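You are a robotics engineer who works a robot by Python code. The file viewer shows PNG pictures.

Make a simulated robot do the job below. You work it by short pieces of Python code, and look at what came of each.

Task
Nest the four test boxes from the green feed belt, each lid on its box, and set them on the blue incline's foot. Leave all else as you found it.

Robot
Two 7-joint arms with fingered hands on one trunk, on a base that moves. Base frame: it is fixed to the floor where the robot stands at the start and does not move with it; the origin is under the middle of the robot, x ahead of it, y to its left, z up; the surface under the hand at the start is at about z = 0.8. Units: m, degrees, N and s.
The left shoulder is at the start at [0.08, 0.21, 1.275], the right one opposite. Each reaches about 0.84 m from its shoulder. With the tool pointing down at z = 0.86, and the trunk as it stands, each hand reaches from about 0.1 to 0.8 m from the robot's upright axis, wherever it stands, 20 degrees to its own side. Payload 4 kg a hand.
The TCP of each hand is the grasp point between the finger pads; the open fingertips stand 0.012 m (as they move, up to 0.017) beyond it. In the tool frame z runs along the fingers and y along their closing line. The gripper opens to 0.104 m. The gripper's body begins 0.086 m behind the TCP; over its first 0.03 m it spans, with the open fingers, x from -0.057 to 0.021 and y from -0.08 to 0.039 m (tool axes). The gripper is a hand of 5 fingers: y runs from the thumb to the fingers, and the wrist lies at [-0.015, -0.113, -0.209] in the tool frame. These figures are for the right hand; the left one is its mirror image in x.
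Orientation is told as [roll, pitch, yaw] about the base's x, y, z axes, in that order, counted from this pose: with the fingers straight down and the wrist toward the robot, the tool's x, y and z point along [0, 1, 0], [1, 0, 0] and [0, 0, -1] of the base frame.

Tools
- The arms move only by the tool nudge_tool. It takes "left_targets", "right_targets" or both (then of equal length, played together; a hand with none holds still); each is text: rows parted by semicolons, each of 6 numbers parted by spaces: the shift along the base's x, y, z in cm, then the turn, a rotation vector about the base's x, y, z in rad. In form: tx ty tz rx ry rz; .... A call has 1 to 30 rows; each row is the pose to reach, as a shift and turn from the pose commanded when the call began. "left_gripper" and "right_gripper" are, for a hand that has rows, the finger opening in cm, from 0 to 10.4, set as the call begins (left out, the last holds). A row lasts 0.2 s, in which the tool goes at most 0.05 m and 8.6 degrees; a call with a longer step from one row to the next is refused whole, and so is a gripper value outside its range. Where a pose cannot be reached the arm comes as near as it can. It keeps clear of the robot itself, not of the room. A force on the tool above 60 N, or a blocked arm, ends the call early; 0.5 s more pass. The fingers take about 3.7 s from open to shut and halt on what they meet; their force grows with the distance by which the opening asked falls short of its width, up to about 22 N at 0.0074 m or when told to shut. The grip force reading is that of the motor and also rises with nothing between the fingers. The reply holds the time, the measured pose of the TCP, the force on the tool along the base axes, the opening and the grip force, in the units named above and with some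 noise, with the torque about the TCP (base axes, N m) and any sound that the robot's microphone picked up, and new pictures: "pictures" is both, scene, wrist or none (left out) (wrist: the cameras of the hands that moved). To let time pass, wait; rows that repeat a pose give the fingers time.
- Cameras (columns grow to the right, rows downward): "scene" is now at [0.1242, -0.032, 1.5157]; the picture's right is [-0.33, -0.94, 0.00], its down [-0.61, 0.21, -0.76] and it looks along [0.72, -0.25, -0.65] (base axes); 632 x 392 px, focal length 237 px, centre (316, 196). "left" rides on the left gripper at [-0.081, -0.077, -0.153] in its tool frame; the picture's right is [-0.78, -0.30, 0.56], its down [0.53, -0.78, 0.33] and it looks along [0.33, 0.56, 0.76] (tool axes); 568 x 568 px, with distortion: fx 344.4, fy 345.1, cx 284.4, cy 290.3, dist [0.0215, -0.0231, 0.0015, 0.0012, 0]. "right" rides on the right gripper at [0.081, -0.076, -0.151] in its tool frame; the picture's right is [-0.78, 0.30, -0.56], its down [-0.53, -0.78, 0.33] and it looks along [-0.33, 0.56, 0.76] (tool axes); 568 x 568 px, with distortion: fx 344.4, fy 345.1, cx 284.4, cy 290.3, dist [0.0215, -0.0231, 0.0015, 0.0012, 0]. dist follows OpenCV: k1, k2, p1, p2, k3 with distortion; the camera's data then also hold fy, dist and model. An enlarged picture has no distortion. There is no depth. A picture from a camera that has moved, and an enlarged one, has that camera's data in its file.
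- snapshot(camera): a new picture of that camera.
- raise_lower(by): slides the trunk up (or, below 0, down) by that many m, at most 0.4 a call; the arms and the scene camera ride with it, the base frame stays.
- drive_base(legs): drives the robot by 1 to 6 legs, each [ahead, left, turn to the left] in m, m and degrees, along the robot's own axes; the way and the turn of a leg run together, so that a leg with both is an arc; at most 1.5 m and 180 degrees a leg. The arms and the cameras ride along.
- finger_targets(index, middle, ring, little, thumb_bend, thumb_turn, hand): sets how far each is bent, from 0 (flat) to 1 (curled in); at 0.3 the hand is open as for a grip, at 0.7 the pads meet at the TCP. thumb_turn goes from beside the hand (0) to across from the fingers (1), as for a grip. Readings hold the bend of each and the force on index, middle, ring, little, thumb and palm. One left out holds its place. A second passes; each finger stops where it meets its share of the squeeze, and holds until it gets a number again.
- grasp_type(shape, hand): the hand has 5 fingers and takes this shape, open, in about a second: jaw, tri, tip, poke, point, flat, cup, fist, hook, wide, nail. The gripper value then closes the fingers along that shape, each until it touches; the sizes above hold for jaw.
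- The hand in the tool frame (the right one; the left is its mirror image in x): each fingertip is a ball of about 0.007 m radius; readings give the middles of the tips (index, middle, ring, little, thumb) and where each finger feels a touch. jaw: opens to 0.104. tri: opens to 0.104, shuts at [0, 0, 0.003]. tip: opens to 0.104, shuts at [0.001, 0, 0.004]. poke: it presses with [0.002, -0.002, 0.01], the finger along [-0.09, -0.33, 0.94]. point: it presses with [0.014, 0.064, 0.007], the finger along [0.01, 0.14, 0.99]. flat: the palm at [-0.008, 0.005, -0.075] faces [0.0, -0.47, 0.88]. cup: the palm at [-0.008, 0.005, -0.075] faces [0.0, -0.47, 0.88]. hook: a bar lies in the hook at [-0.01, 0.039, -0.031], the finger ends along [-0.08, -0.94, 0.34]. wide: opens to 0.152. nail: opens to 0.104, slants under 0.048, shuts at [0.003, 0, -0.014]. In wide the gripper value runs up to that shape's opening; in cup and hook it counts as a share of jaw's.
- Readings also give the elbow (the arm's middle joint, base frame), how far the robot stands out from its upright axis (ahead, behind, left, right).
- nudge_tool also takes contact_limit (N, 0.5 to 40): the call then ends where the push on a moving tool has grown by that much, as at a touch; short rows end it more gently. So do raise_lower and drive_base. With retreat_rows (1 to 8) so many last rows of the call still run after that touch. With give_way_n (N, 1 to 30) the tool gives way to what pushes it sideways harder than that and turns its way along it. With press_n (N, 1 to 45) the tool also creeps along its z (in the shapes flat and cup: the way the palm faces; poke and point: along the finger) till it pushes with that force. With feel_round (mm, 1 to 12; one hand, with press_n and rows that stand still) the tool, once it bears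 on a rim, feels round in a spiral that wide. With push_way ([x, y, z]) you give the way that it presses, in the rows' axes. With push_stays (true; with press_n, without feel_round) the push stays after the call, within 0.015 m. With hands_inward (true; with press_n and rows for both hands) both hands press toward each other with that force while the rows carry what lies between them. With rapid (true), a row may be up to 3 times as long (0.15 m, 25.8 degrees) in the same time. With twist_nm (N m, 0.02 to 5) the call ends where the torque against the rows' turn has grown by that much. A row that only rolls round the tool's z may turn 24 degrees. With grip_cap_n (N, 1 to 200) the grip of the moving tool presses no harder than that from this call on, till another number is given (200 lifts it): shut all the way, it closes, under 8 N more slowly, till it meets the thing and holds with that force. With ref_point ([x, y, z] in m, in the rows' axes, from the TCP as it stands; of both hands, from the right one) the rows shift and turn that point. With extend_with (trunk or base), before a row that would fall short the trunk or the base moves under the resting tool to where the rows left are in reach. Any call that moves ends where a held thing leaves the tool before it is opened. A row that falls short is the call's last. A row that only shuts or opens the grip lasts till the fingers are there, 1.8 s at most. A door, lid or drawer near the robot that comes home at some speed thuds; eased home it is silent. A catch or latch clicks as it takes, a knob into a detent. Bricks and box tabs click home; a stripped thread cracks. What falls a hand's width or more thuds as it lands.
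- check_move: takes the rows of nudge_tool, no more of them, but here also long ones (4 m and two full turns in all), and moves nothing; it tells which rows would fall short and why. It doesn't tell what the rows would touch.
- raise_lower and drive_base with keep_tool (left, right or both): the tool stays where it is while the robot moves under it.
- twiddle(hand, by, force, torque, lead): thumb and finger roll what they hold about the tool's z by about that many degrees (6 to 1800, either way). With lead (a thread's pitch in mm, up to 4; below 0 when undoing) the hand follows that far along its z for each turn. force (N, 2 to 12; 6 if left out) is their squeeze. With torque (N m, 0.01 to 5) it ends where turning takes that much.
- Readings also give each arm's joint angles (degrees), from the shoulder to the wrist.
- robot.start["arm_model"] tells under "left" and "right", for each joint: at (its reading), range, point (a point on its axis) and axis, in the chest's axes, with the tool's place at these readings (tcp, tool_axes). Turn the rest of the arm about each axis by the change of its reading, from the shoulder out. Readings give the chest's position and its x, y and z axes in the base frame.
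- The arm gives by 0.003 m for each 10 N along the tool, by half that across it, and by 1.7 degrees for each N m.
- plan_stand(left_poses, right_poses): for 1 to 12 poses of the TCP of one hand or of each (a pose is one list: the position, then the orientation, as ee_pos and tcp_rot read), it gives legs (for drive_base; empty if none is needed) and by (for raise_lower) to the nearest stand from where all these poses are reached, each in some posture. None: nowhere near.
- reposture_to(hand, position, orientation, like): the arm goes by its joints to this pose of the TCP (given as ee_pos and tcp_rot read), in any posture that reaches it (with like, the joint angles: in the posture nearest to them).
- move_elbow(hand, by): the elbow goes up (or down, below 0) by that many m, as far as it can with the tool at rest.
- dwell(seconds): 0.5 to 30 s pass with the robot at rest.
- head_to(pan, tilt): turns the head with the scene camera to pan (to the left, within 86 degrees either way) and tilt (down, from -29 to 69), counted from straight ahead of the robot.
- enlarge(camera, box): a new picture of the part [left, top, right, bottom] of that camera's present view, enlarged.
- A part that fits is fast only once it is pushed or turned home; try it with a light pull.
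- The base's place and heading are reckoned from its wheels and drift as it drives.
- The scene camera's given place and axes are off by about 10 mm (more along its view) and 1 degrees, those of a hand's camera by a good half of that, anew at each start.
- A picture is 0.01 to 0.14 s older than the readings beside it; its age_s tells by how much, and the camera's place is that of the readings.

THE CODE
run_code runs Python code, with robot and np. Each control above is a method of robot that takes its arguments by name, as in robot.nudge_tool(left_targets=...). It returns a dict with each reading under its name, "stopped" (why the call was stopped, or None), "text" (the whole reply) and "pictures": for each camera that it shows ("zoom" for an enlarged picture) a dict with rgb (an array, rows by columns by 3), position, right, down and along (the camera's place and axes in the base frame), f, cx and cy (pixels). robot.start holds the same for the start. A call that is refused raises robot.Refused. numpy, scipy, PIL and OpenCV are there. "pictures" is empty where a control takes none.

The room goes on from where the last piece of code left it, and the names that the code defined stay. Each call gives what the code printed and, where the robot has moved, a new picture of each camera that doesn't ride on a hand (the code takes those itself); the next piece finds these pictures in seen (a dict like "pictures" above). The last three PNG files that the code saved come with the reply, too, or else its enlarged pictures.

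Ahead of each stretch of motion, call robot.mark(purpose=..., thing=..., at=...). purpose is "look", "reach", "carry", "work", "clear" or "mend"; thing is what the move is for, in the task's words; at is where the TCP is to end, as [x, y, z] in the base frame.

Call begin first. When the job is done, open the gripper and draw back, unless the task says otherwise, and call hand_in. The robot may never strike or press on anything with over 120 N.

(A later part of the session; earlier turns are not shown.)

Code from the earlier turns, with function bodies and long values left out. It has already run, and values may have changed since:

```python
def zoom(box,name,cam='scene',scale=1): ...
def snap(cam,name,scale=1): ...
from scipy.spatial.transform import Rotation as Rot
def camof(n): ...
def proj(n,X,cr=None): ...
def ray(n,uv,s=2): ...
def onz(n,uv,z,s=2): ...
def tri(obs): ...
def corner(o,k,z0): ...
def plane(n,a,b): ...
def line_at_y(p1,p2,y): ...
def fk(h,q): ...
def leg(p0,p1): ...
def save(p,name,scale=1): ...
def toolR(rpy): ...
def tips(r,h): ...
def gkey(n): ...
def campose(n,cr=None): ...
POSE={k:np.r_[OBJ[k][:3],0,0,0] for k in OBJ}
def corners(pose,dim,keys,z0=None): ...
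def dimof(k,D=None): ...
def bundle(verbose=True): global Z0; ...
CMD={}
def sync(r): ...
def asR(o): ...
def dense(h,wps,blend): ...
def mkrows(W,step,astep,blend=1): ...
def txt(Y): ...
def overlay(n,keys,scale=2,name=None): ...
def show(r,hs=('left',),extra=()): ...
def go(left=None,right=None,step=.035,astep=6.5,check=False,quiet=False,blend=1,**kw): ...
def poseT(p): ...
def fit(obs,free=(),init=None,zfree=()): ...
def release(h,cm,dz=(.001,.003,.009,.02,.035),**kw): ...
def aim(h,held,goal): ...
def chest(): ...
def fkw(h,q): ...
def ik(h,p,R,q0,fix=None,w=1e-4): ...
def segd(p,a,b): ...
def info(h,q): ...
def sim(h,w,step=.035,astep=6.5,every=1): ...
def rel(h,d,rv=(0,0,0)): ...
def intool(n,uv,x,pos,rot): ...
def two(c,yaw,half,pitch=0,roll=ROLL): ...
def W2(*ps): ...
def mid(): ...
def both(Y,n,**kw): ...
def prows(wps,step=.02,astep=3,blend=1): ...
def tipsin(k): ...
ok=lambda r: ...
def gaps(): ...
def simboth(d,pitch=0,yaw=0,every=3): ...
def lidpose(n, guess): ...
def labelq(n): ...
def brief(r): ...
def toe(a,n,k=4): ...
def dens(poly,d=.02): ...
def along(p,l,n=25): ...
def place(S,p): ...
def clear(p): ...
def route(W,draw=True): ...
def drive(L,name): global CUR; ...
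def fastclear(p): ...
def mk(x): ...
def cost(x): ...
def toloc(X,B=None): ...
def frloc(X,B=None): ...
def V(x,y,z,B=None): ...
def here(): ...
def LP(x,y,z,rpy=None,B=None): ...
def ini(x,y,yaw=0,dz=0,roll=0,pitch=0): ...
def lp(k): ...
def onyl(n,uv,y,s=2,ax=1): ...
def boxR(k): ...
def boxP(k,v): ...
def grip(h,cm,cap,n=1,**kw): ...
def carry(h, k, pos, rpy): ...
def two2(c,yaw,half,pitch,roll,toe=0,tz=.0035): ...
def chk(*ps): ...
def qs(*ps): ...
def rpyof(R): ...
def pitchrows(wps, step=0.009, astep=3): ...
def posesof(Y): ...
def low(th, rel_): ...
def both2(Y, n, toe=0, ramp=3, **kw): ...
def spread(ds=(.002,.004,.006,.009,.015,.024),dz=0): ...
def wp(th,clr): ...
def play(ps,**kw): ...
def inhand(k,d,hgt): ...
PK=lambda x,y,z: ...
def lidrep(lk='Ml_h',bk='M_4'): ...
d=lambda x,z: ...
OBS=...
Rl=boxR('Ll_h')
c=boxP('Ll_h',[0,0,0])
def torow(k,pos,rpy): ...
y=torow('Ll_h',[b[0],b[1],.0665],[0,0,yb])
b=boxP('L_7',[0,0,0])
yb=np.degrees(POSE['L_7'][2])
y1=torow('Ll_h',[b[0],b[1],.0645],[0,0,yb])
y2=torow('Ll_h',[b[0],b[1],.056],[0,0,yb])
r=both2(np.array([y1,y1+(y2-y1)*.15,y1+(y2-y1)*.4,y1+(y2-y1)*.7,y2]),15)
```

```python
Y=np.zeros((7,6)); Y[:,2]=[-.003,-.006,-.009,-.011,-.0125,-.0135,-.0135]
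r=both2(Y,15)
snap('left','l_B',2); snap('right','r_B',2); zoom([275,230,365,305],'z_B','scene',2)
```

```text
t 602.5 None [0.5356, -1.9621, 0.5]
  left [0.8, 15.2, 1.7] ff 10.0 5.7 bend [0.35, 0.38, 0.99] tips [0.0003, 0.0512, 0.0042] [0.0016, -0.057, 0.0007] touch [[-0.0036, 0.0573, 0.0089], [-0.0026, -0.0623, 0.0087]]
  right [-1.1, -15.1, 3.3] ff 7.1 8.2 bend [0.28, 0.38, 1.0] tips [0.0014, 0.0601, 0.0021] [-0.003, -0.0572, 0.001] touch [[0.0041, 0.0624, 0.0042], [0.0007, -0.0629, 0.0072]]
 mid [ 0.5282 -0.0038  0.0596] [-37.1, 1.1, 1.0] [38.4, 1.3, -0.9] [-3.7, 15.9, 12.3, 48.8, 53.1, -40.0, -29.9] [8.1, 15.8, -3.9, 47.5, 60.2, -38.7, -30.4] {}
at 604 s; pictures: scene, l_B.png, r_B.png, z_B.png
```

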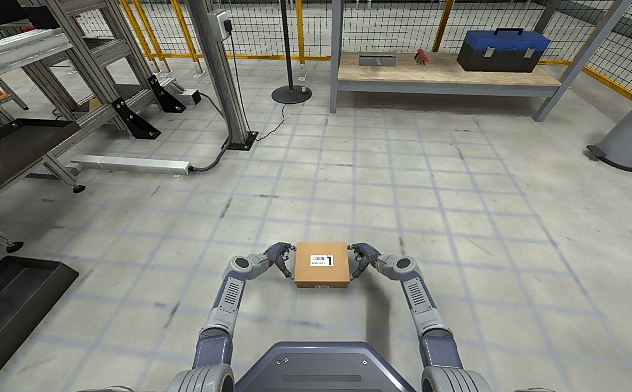

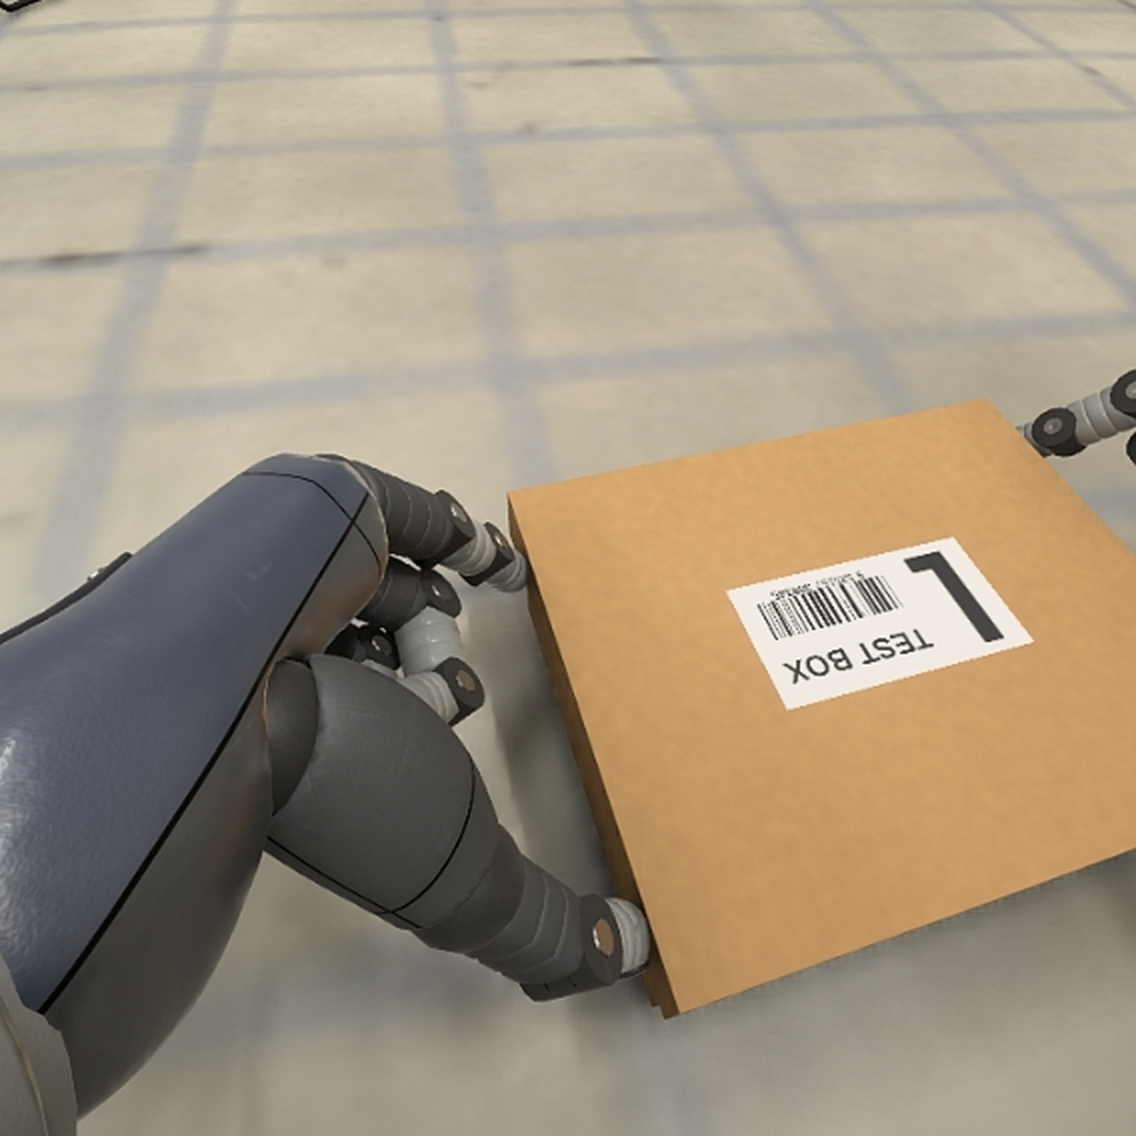

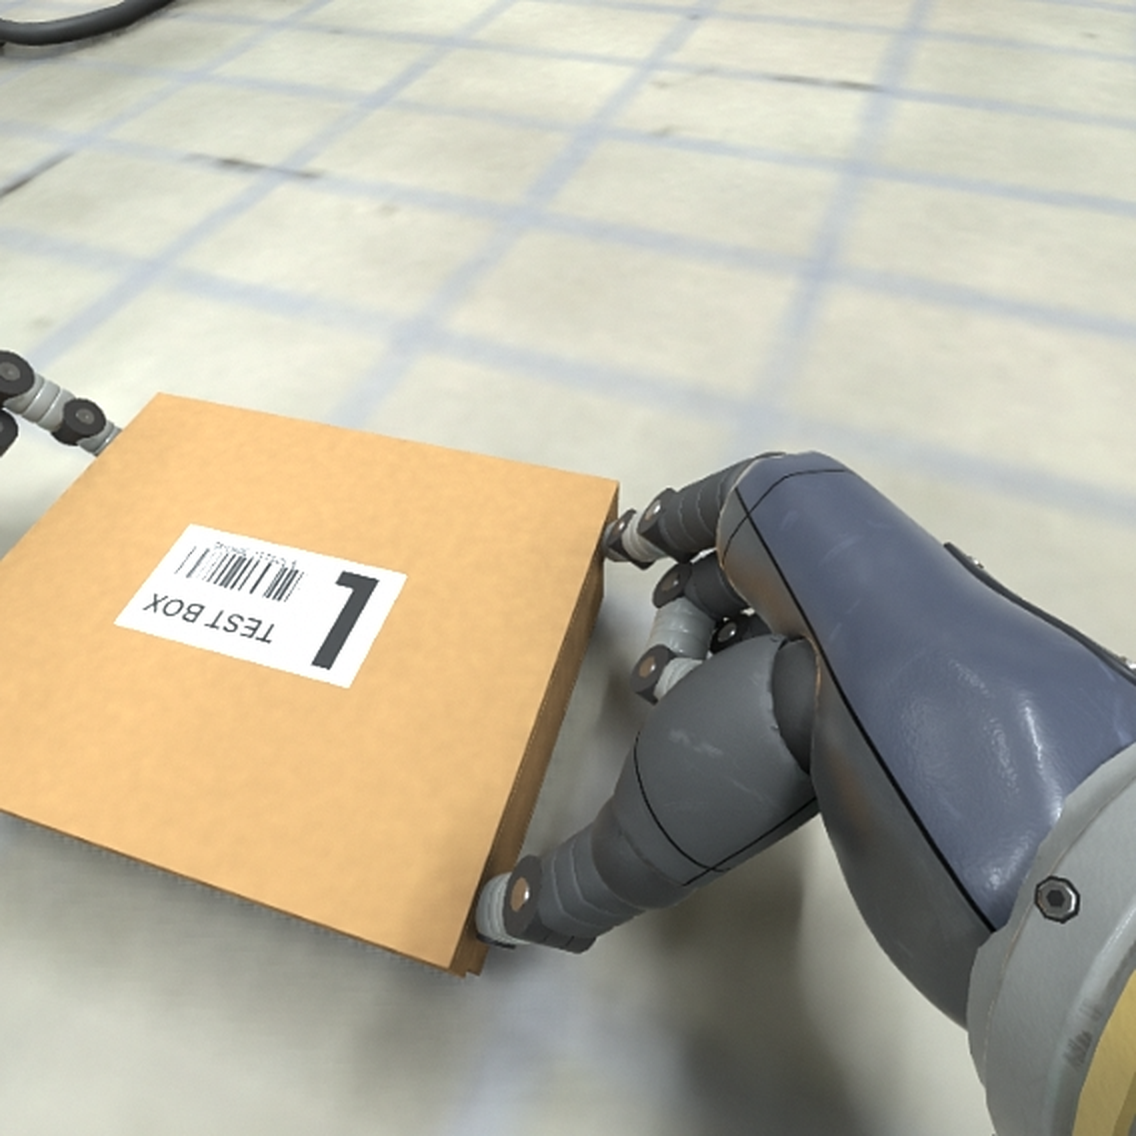

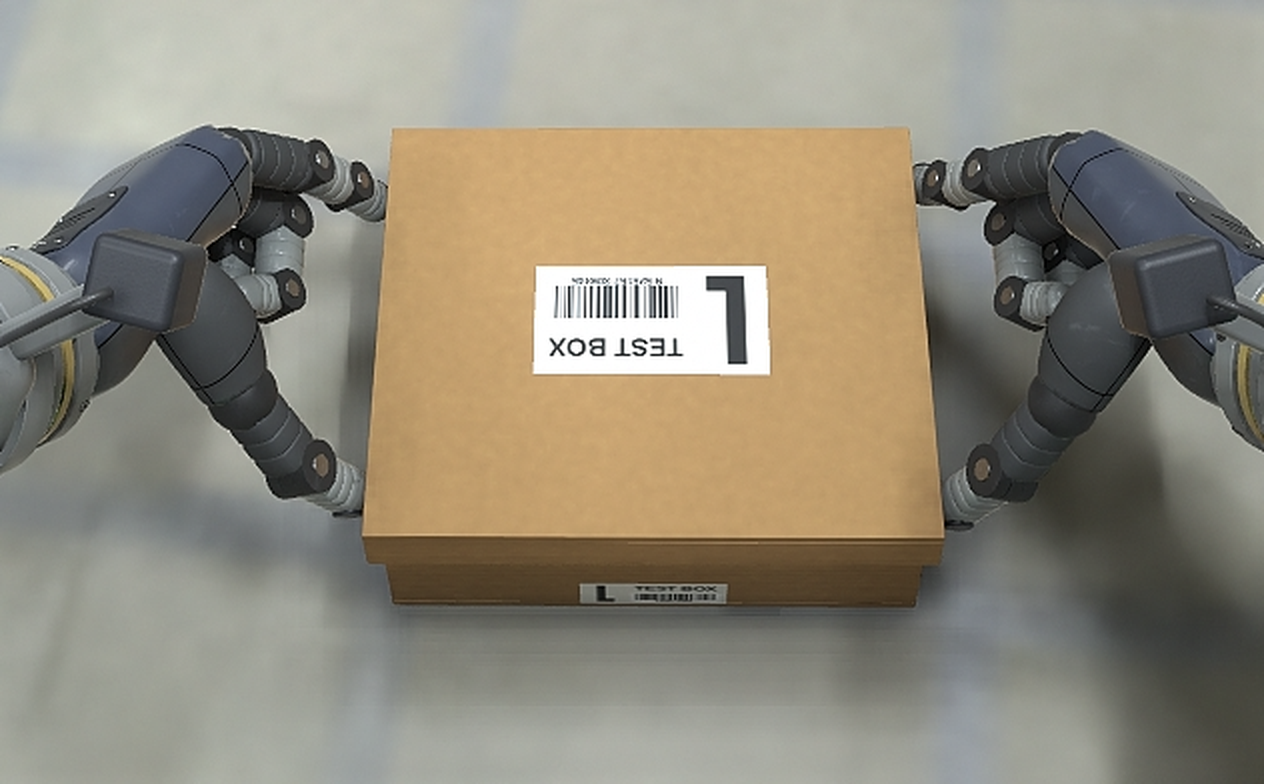

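```python
OBS['Ll_h']={'l_B':{'tFL':(508,492),'tFR':(987,398),'tNL':(680,1014),'bNL':(666,1020)},'r_B':{'tFL':(159,392),'tFR':(618,481),'tNR':(448,969)},'z_B':{'tFL':(393,128),'tFR':(910,128),'tNL':(362,535),'tNR':(944,538),'bNL':(367,563),'bNR':(941,566)}}
OBS['L_7'].update({'l_B':{'bNL':(652,1008)},'r_B':{'bNR':(480,976)},'z_B':{'bNL':(393,605),'bNR':(915,608)}})
fit(OBS,free=['Ll_h'],init={'Ll_h':ini(.527,-.005,-.8,.044)}); lidrep('Ll_h','L_7')
import linecache
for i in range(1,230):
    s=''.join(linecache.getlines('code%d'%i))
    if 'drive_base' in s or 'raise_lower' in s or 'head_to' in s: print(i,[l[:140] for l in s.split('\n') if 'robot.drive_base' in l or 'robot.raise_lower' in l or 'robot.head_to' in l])
```

```text
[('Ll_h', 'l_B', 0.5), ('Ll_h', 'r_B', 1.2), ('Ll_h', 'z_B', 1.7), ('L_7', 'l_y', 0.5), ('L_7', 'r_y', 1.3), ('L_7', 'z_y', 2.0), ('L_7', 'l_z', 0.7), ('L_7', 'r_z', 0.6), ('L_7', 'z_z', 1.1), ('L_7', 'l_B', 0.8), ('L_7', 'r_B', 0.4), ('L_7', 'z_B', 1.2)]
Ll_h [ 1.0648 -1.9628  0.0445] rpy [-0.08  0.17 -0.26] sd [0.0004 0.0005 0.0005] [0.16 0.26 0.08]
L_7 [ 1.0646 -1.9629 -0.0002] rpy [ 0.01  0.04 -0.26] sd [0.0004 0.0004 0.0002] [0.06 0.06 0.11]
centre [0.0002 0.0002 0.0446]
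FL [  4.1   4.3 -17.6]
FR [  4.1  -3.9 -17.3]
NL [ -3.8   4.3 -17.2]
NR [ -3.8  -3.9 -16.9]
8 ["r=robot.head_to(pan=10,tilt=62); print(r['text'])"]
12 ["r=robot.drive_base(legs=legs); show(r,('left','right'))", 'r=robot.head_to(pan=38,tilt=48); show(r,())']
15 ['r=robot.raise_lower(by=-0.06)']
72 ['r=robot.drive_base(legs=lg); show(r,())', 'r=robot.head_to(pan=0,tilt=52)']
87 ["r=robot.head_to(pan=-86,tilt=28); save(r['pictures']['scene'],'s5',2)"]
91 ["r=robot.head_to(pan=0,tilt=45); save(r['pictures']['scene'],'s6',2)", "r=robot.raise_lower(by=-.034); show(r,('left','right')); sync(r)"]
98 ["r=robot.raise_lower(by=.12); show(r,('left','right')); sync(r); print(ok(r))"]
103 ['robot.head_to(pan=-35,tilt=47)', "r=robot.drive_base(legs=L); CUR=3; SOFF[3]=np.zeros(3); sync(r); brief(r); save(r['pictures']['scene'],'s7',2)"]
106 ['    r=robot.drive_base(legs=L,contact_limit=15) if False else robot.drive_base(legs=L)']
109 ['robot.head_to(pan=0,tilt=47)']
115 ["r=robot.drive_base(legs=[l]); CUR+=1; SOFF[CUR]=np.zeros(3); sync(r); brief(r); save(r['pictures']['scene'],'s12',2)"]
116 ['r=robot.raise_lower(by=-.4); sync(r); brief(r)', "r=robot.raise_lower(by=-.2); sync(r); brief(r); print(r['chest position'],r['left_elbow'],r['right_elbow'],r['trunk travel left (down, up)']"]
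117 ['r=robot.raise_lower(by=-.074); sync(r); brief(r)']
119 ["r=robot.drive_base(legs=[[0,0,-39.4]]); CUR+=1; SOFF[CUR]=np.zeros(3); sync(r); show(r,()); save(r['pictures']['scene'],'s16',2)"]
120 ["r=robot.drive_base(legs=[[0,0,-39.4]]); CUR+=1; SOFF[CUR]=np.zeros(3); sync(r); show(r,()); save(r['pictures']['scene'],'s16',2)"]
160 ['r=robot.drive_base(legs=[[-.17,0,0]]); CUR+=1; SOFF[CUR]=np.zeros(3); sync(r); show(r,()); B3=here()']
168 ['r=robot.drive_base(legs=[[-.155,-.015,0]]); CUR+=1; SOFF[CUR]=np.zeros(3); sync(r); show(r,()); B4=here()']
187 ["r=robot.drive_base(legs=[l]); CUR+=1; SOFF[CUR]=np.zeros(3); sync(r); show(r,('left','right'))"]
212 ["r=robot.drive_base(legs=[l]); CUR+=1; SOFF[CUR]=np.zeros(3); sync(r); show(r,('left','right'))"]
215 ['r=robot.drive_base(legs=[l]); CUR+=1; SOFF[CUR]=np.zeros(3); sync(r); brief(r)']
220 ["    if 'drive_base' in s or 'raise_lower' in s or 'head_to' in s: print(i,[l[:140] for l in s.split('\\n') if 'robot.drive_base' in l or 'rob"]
at 604 s; pictures: none, as the robot has not moved
```

```python
b=boxP('L_7',[0,0,0]); yb=np.degrees(POSE['L_7'][2]); Rl=boxR('L_7')
robot.mark(purpose='reach',thing='the nested test boxes',at=[b[0],b[1],.025])
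r=spread((.002,.004,.007,.011,.015))
for h in('left','right'): print(h,[(Rl.T@(t-b)).round(4) for t in tips(r,h)[[0,4]]])
a=two([b[0],b[1],.034],yb,.108); a2=two([b[0],b[1],.0235],yb,.105); a3=two([b[0],b[1],.0225],yb,.0985)
r=go(**W2(a,a2,a3),step=.009,left_gripper=10.0,right_gripper=10.0)
for h in('left','right'): print(h,[(Rl.T@(t-b)).round(4) for t in tips(r,h)[[0,4]]])
snap('left','l_C',2); snap('right','r_C',2)
```

```text
t 605.6 None [0.5357, -1.9621, 0.5]
  left [0.0, -0.3, 0.6] ff 0.1 0.0 bend [0.36, 0.33, 0.97] tips [-0.0027, 0.049, 0.005] [-0.0003, -0.0593, 0.0018] touch [None, None]
  right [0.8, 1.0, -0.8] ff 0.1 0.0 bend [0.31, 0.38, 0.96] tips [0.0012, 0.0557, 0.0022] [0.0034, -0.0557, 0.0014] touch [None, None]
left [array([0.0456, 0.103 , 0.0559]), array([-0.0626,  0.1067,  0.0598])]
right [array([ 0.0511, -0.1043,  0.0541]), array([-0.0602, -0.1028,  0.0593])]
t 607.6 stopped None base [0.5356, -1.9621, 0.5] chest [0.535, -1.9602, 0.627]
left {'ee_pos': [1.0651, -1.8624, 0.0246], 'tcp_rot': [-38.0, 0.3, -0.2], 'ft_force': [-0.4, 0.3, -0.4], 'wrist_torque': [0.01, -0.03, 0.01], 'finger_gap': 0.0938, 'finger_force': 0.1, 'shape': 'tip', 'bend': [0.33, 0.93, 0.95, 0.96, 0.35, 0.98], 'finger forces': [0.0, 0.1, 0.0, 0.1, 0.0, 0.1], 'fingertips': [[-0.0002, 0.0535, 0.0036], [0.009, -0.0042, -0.0469], [0.0247, -0.0065, -0.055], [0.0361, -0.0077, -0.0618], [0.0003, -0.0584, 0.0017]], 'joint angles': [-2.3, 20.6, 14.6, 34.3, 63.7, -37.5, -47.3], 'elbow': [0.6985, -1.758, 0.3422], "joints allow a turn about the tool's z of": [20.0, -10.0]}
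right {'ee_pos': [1.0662, -2.0624, 0.0248], 'tcp_rot': [37.7, -0.1, -0.3], 'ft_force': [0.7, -0.5, 0.4], 'wrist_torque': [0.02, -0.01, -0.04], 'finger_gap': 0.0952, 'finger_force': 0.0, 'shape': 'tip', 'bend': [0.32, 0.93, 0.95, 0.96, 0.34, 0.97], 'finger forces': [0.0, 0.0, 0.0, 0.0, 0.0, 0.0], 'fingertips': [[0.0009, 0.0562, 0.0033], [-0.0092, -0.0041, -0.047], [-0.0253, -0.007, -0.0554], [-0.0357, -0.0081, -0.0611], [-0.0001, -0.0575, 0.0023]], 'joint angles': [6.4, 20.1, -1.5, 34.4, 71.4, -34.9, -46.2], 'elbow': [0.6963, -2.1775, 0.3366], "joints allow a turn about the tool's z of": [0.0, -20.0]}
left [array([0.0535, 0.0982, 0.0218]), array([-0.0584,  0.0997,  0.0235])]
right [array([ 0.0583, -0.0967,  0.0231]), array([-0.0554, -0.0981,  0.023 ])]
at 608 s; pictures: scene, l_C.png, r_C.png
```

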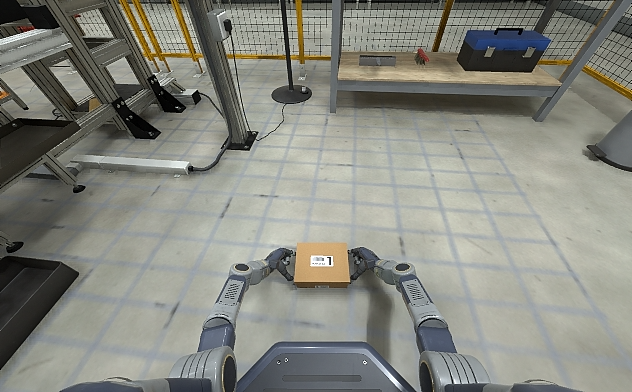

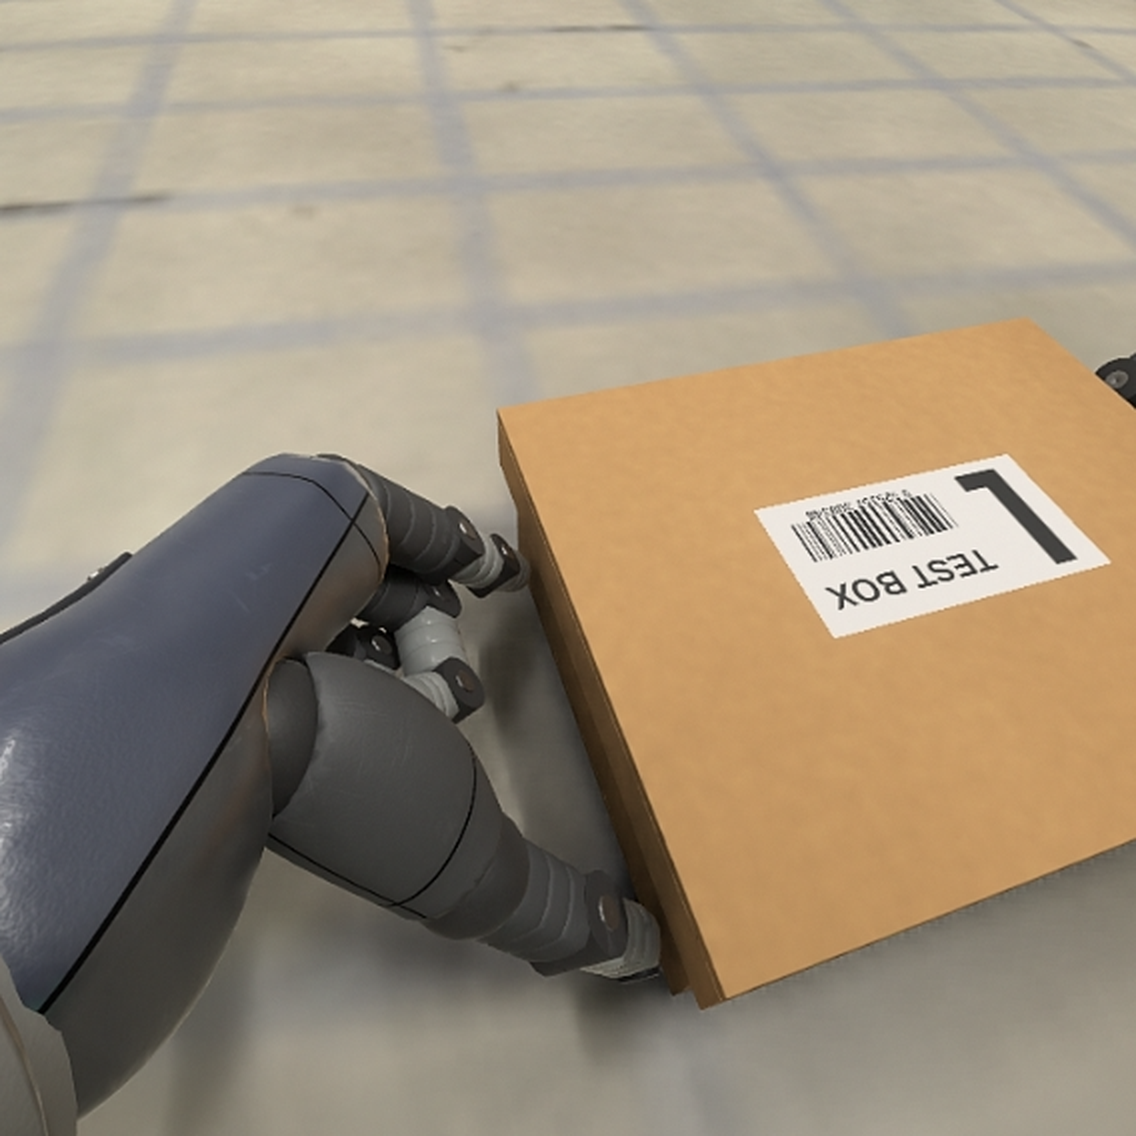

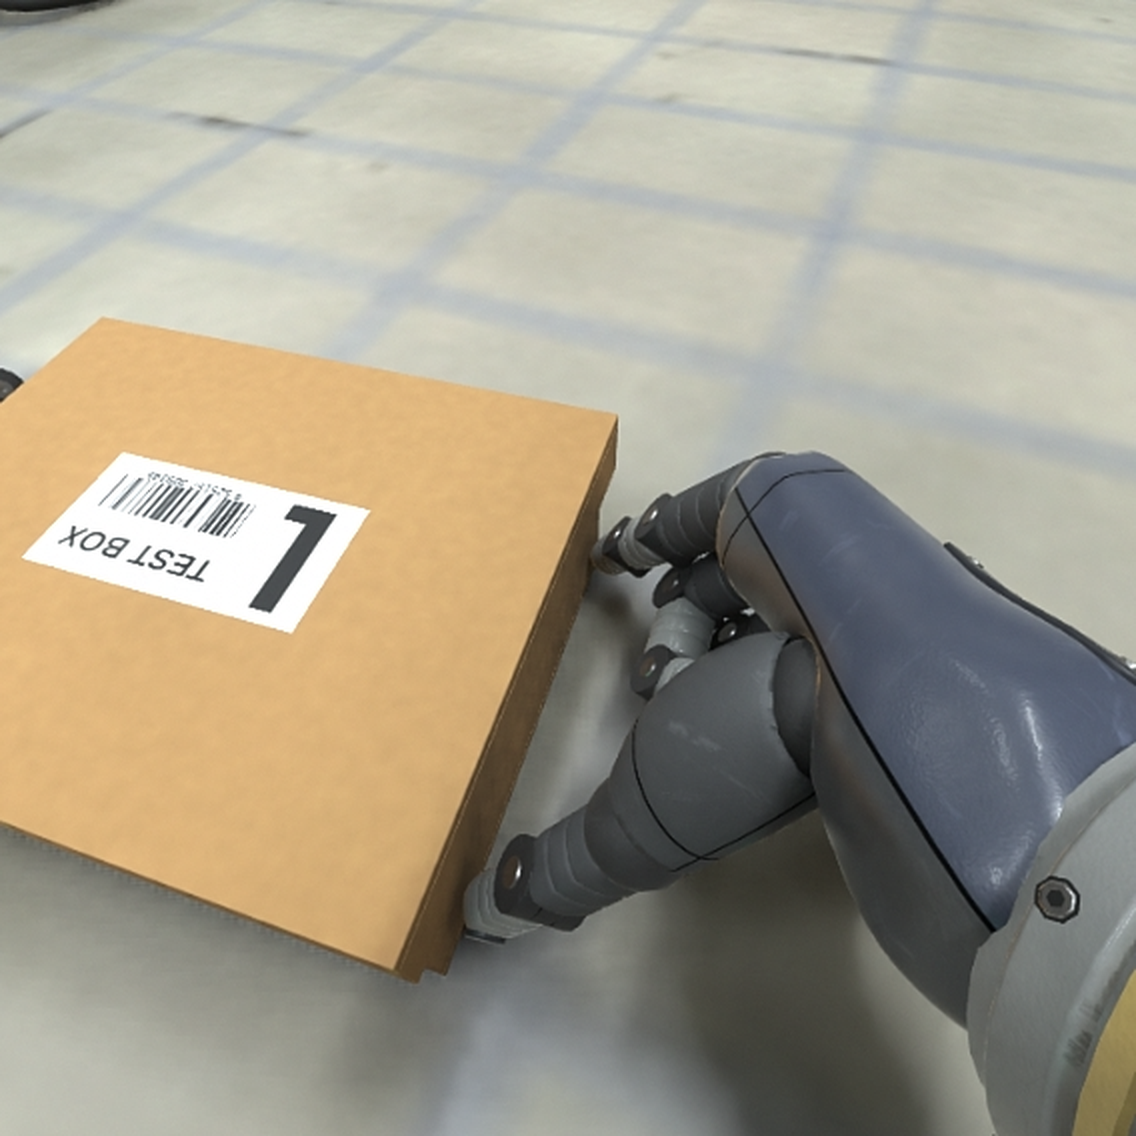

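```python
r=both2(np.zeros((4,6)),21)
for h in('left','right'): print(h,[(Rl.T@(t-b)).round(4) for t in tips(r,h)[[0,4]]])
if ok(r):
    robot.mark(purpose='carry',thing='the nested test boxes',at=[1.33,-.8,.86])
    Y=np.zeros((6,6)); Y[:,2]=[.002,.006,.013,.022,.029,.032]
    r=both2(Y,21)
snap('left','l_D',2); snap('right','r_D',2)
```

```text
t 611.7 None [0.5356, -1.9621, 0.4]
  left [-3.3, 17.0, 3.5] ff 7.8 9.2 bend [0.31, 0.34, 0.99] tips [0.0018, 0.0574, 0.0031] [0.0041, -0.0596, 0.0012] touch [[-0.001, 0.0596, 0.0064], [-0.0001, -0.0629, 0.0055]]
  right [-1.3, -17.0, 2.6] ff 9.2 7.6 bend [0.32, 0.34, 1.0] tips [-0.004, 0.0561, 0.002] [-0.0046, -0.058, 0.0023] touch [[-0.0001, 0.0615, 0.0073], [0.0014, -0.0626, 0.0058]]
 mid [ 0.5314 -0.0037  0.0247] [-37.6, 0.5, 0.3] [37.6, -0.2, -0.7] [-4.1, 20.3, 14.2, 35.1, 63.1, -35.7, -45.0] [4.8, 20.0, -1.6, 34.6, 71.7, -33.2, -45.2] {}
left [array([0.0587, 0.0926, 0.0216]), array([-0.0583,  0.0944,  0.0227])]
right [array([ 0.0596, -0.0931,  0.0203]), array([-0.0545, -0.0925,  0.0192])]
t 613.5 None [0.5357, -1.9621, 0.5]
  left [-0.9, 19.7, -1.1] ff 11.7 7.7 bend [0.3, 0.34, 1.0] tips [0.0, 0.0582, 0.0018] [0.0022, -0.0571, 0.0009] touch [[-0.0029, 0.0617, 0.0055], [-0.0013, -0.0632, 0.0061]]
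  right [-0.6, -19.7, -1.8] ff 10.7 8.7 bend [0.3, 0.35, 1.0] tips [0.0002, 0.0584, 0.0023] [-0.0035, -0.0561, 0.0021] touch [[0.0032, 0.0619, 0.0056], [-0.0004, -0.0619, 0.0068]]
 mid [ 0.5327 -0.0041  0.0555] [-37.6, -0.2, 0.9] [37.5, -0.3, -0.9] [-5.2, 16.3, 12.9, 46.6, 56.6, -37.7, -33.7] [6.0, 16.1, -3.3, 46.6, 61.4, -35.9, -32.1] {}
at 614 s; pictures: scene, l_D.png, r_D.png
```

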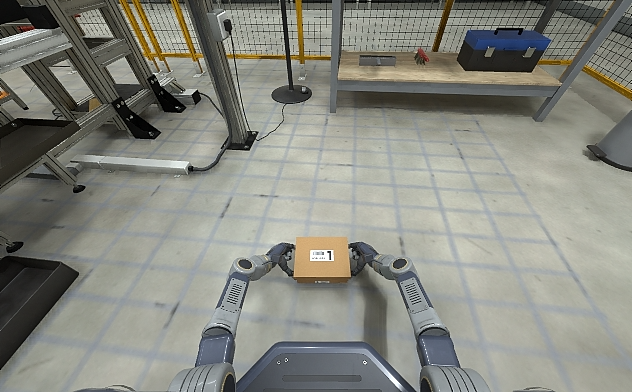

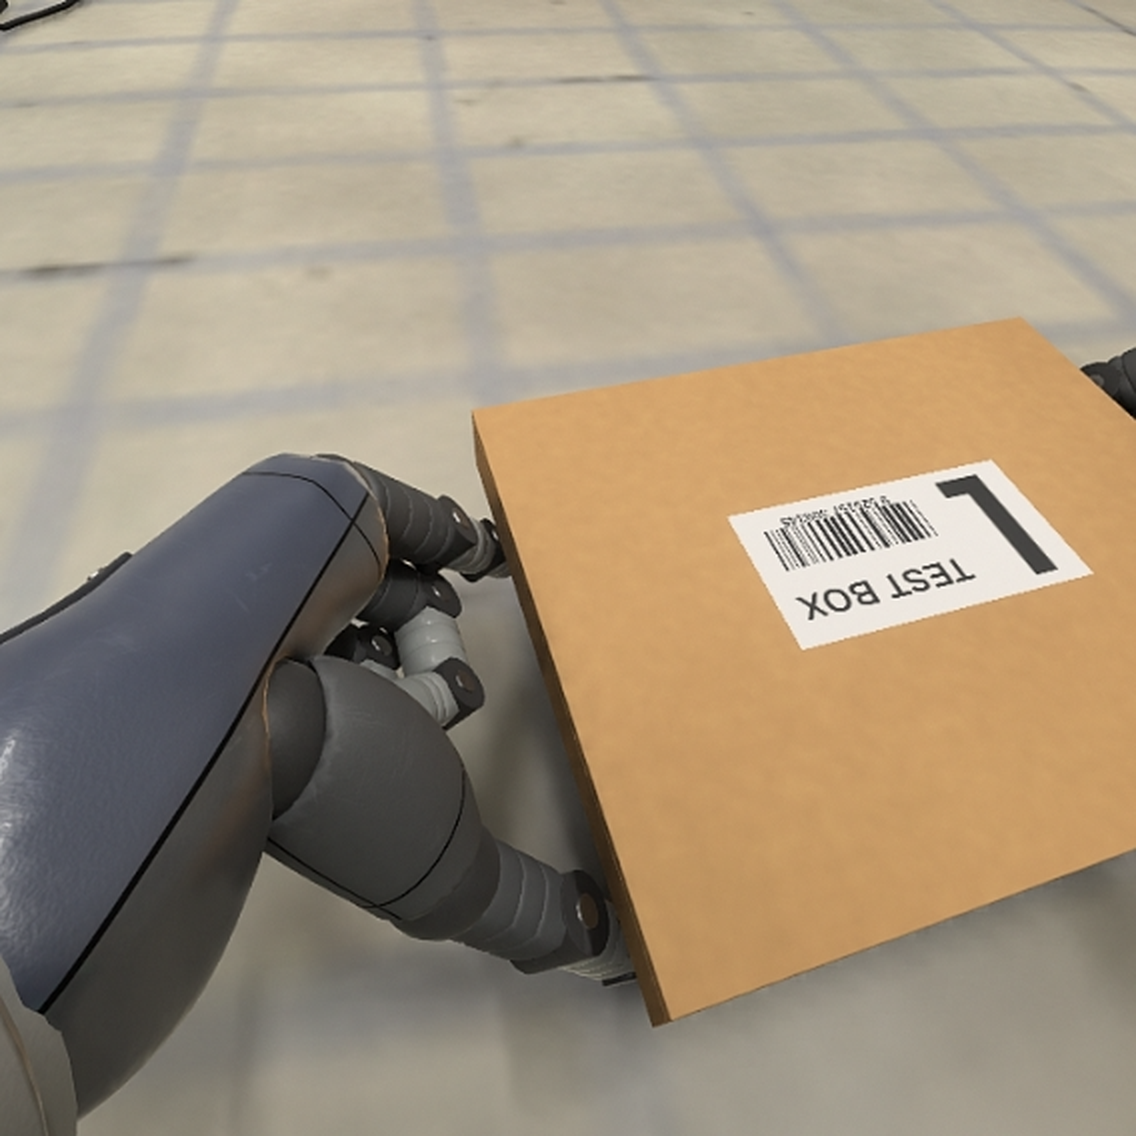

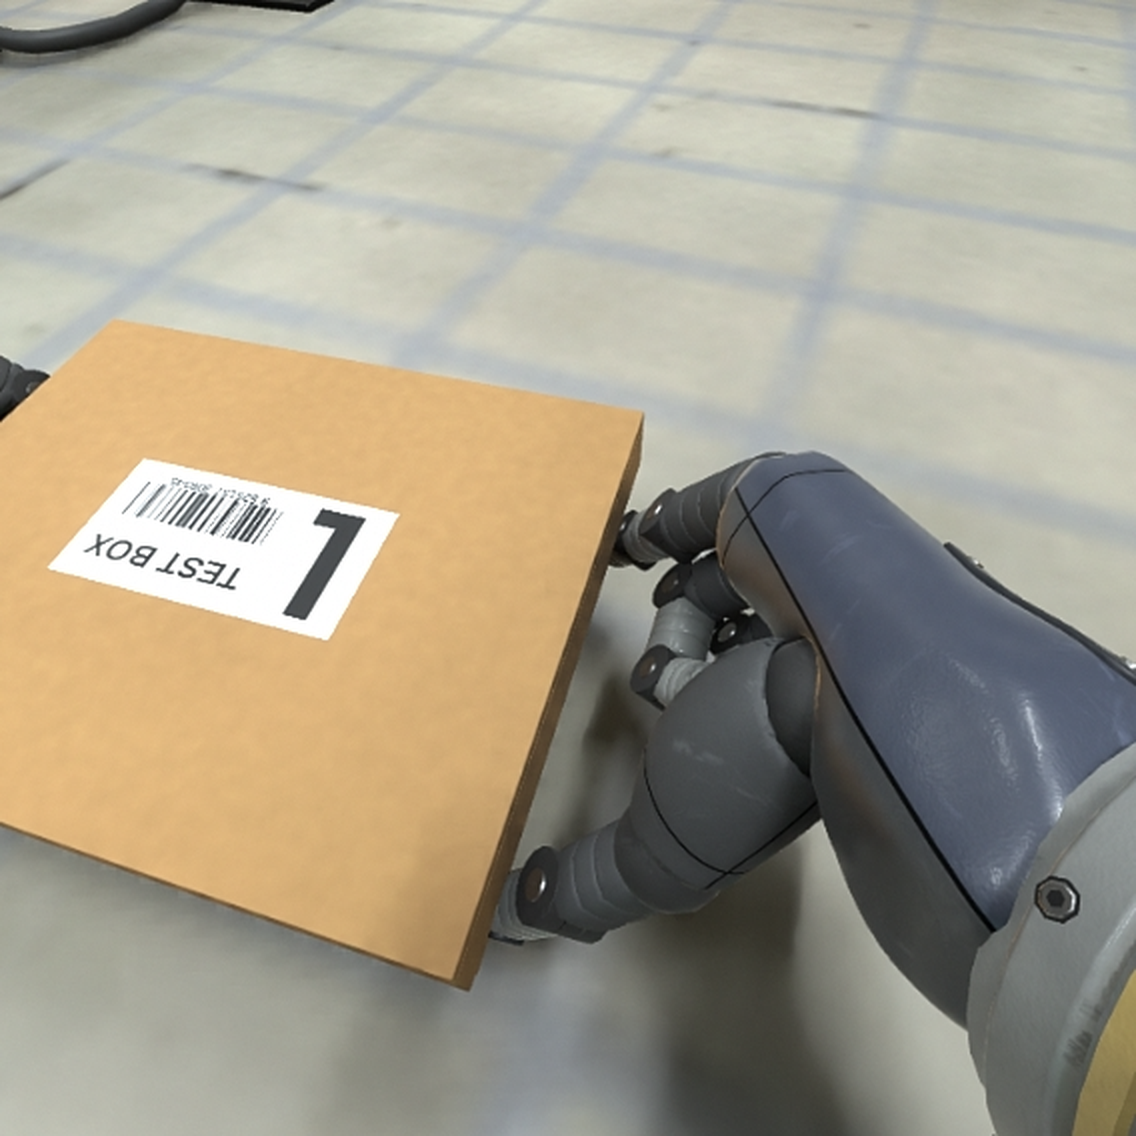

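```python
snap('scene','s_E',2); zoom([0,0,280,200],'z_E','scene',2)
snap('left','l_E',1); print(labelq('l_E'))
```

```text
('label', 450.3, 275.4, 100.2, 'corners', array([236, 204], dtype=int32), array([335, 507], dtype=int32), array([510, 158], dtype=int32))
at 614 s; pictures: s_E.png, z_E.png, l_E.png
```

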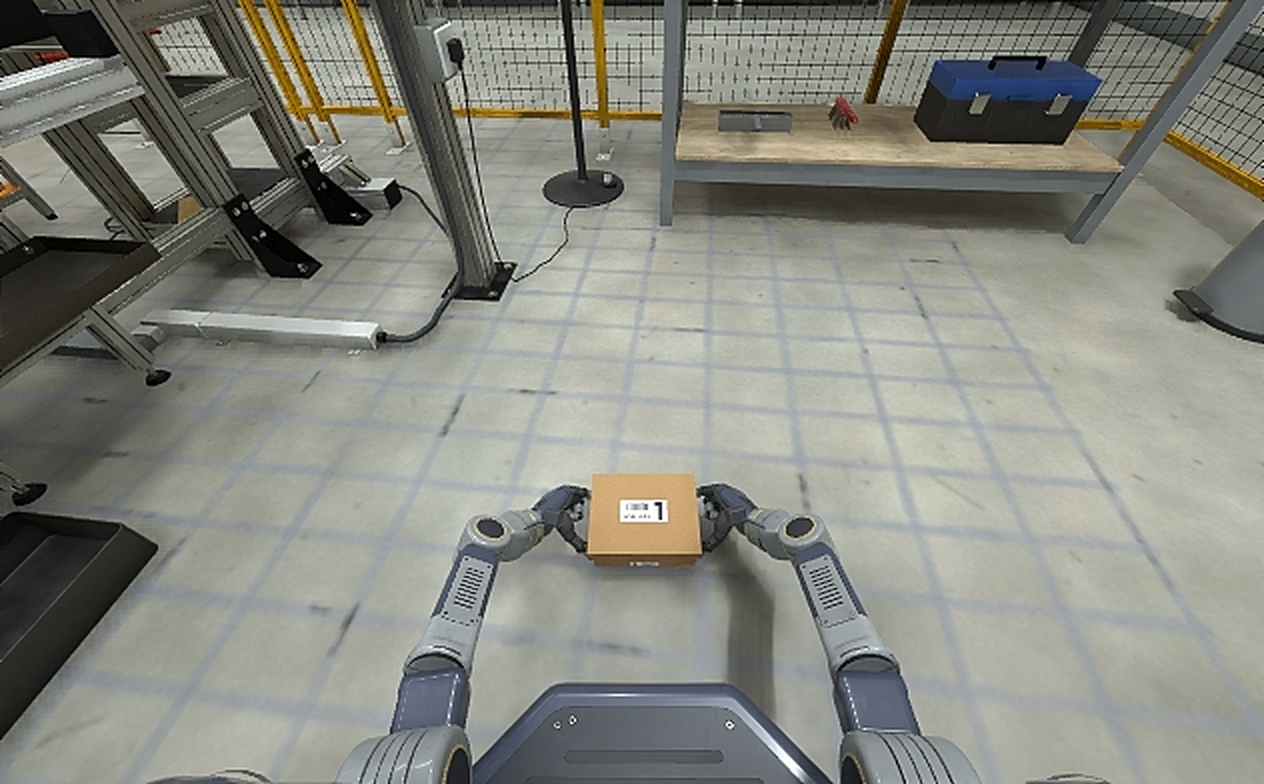

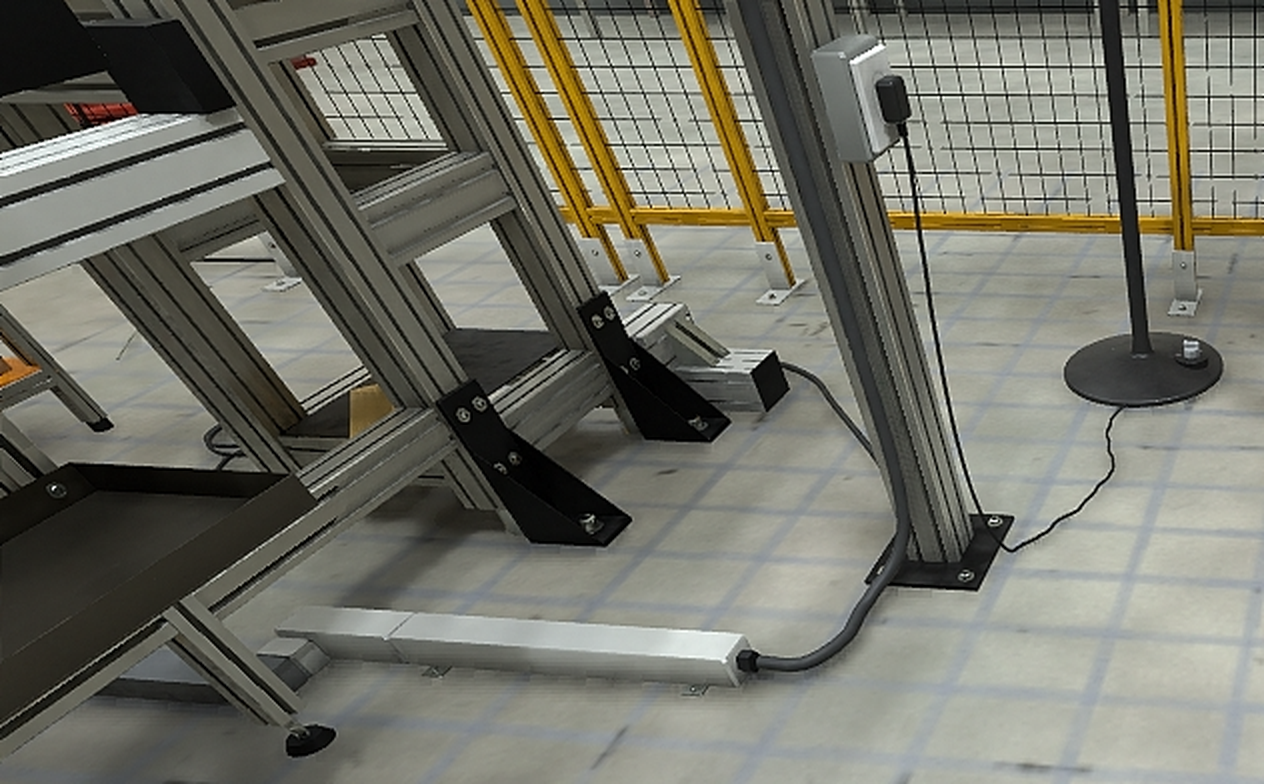

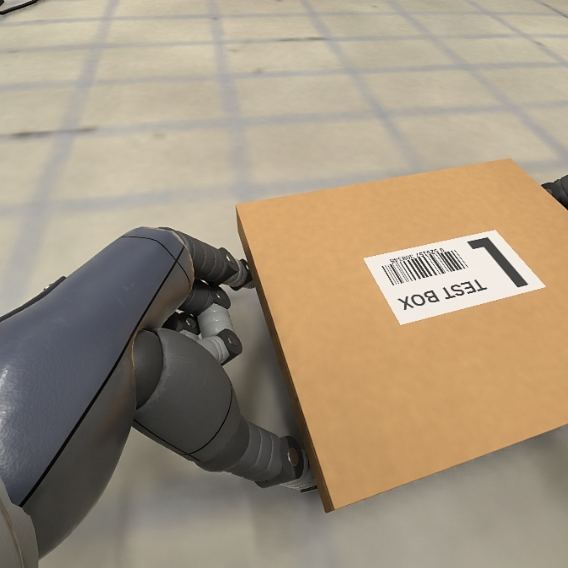

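```python
for nm,uv,z in [('duct end',(376,350),0),('duct far',(150,336),0),('post plate NL',(442,297),0),('post plate NR',(499,301),0),('incl foot R',(157,380),0),('incl foot L',(30,497),0),('tray corner',(157,548),0),('tray top',(122,525),.11),('bracket',(310,278),0),('cable',(415,340),.01),('cable2',(440,315),.01)]:
    print(nm,onz('s_E',uv,z).round(3))
OB={'conv':[(.42,-.89),(1.60,-1.0),(1.7,1.),(.58,1.)],'duct':[(1.56,-.55),(1.54,-1.24),(1.62,-1.36),(1.8,-1.5),(1.95,-1.5),(1.95,-.55)],'cab':[(1.68,-1.15),(1.68,-1.7),(2.1,-1.7),(2.1,-1.15)],'tray':[(.52,-1.0),(1.05,-1.03),(1.05,-.8),(.52,-.8)],'bench':[(2.25,-1.9),(2.2,-3.3),(2.9,-3.3),(2.9,-1.9)]}
LOW=set(); ARMS=dens([(0,.28),(.45,.305),(.54,.25),(.62,.13),(.62,-.13),(.54,-.25),(.45,-.305),(0,-.28)])
L=route([list(here()),[.92,-1.94,43],[1.22,-1.80,85]])
```

```text
duct end [ 1.602 -1.248  0.   ]
duct far [ 1.671 -0.579  0.   ]
post plate NL [ 1.837 -1.361  0.   ]
post plate NR [ 1.814 -1.539  0.   ]
incl foot R [ 1.496 -0.721  0.   ]
incl foot L [ 1.158 -0.689  0.   ]
tray corner [ 1.047 -1.036 -0.   ]
tray top [ 1.038 -1.066  0.11 ]
bracket [ 1.949 -0.904  0.   ]
cable [ 1.629 -1.349  0.01 ]
cable2 [ 1.737 -1.387  0.01 ]
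[0.3736, -0.1247, 42.5] {}
[0.2632, -0.213, 42.0] {'ducta': 0.044, 'cabb': 0.178, 'caba': 0.109, 'traya': 0.169}
at 614 s; pictures: plan.png
```

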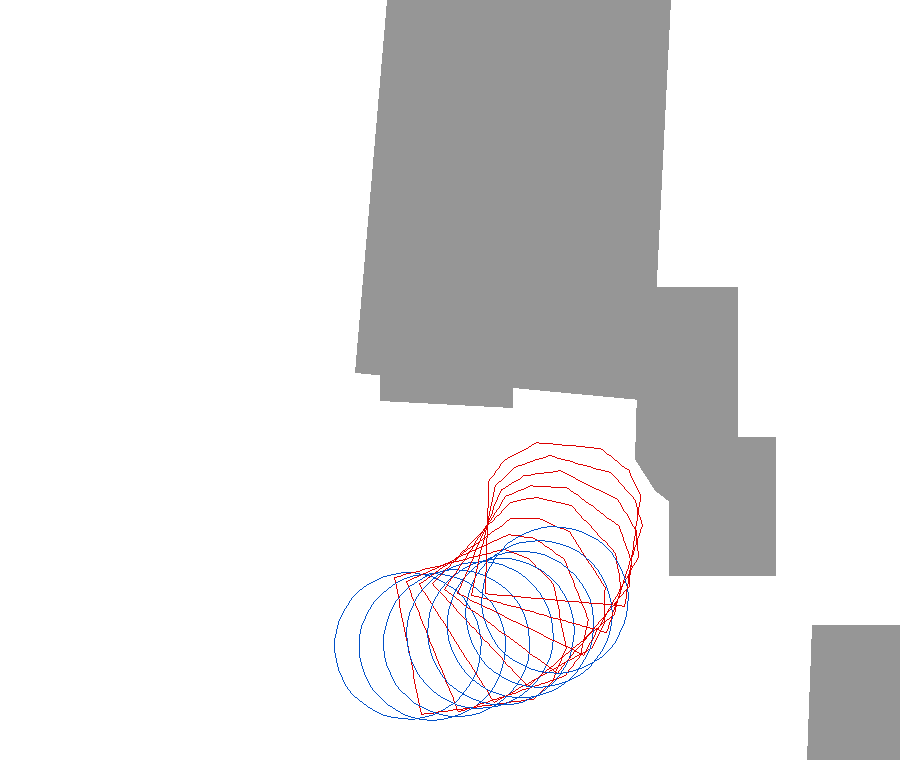

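```python
r=drive(L[:1],'_F')
```

```text
t 627.6 None [0.9231, -1.9421, 43.5]
  left [-14.3, 15.4, -0.8] ff 15.9 5.1 bend [0.35, 0.38, 1.0] tips [-0.0004, 0.051, 0.0039] [0.0034, -0.0547, 0.0009] touch [[-0.0033, 0.0578, 0.0088], [0.0006, -0.0611, 0.0083]]
  right [14.4, -15.5, -1.4] ff 15.3 5.6 bend [0.35, 0.38, 1.0] tips [0.0004, 0.0523, 0.0037] [-0.0045, -0.0551, 0.0015] touch [[0.0034, 0.0567, 0.0089], [-0.0009, -0.06, 0.0081]]
[0.598, 0.27, 0.285, 0.292] {}
('label', 459.9, 295.3, 103.7, 'corners', array([245, 216], dtype=int32), array([343, 538], dtype=int32), array([521, 169], dtype=int32))
at 628 s; pictures: scene, s_F.png, l__F.png
```

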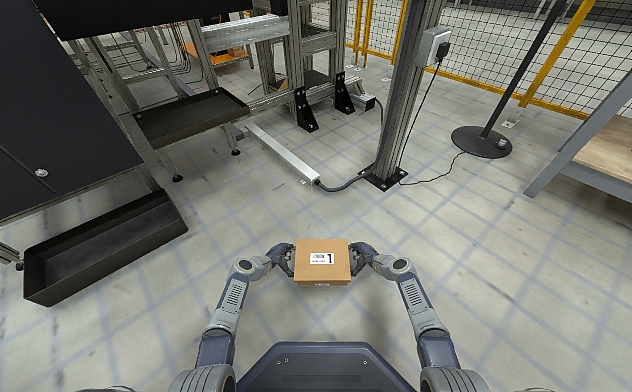

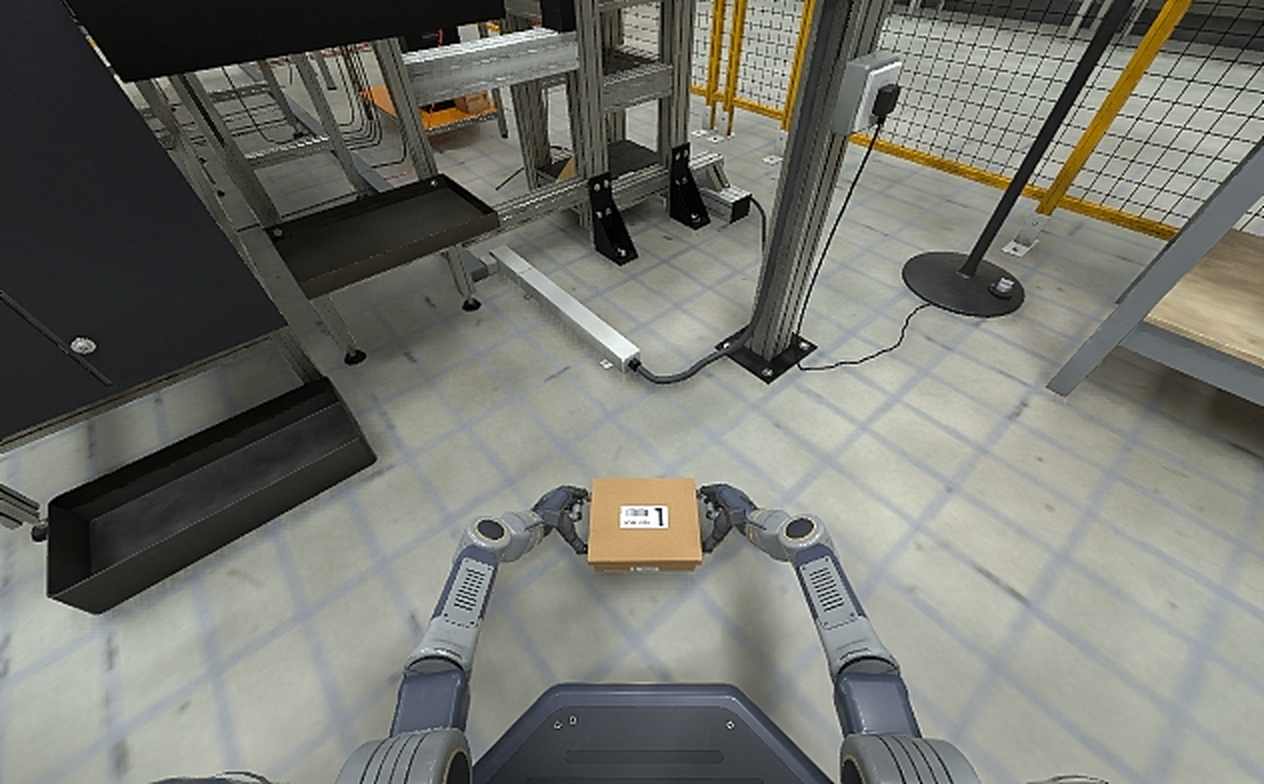

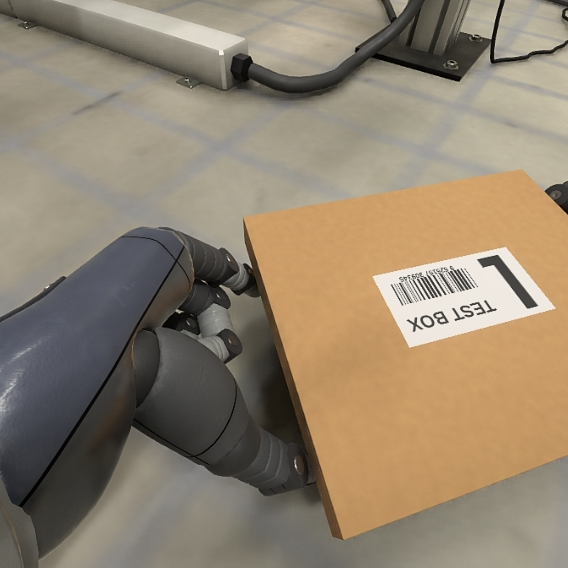

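```python
snap('left','l_G',2); snap('right','r_G',2); zoom([275,230,365,305],'z_G','scene',2)
```

```text
at 632 s; pictures: l_G.png, r_G.png, z_G.png
```

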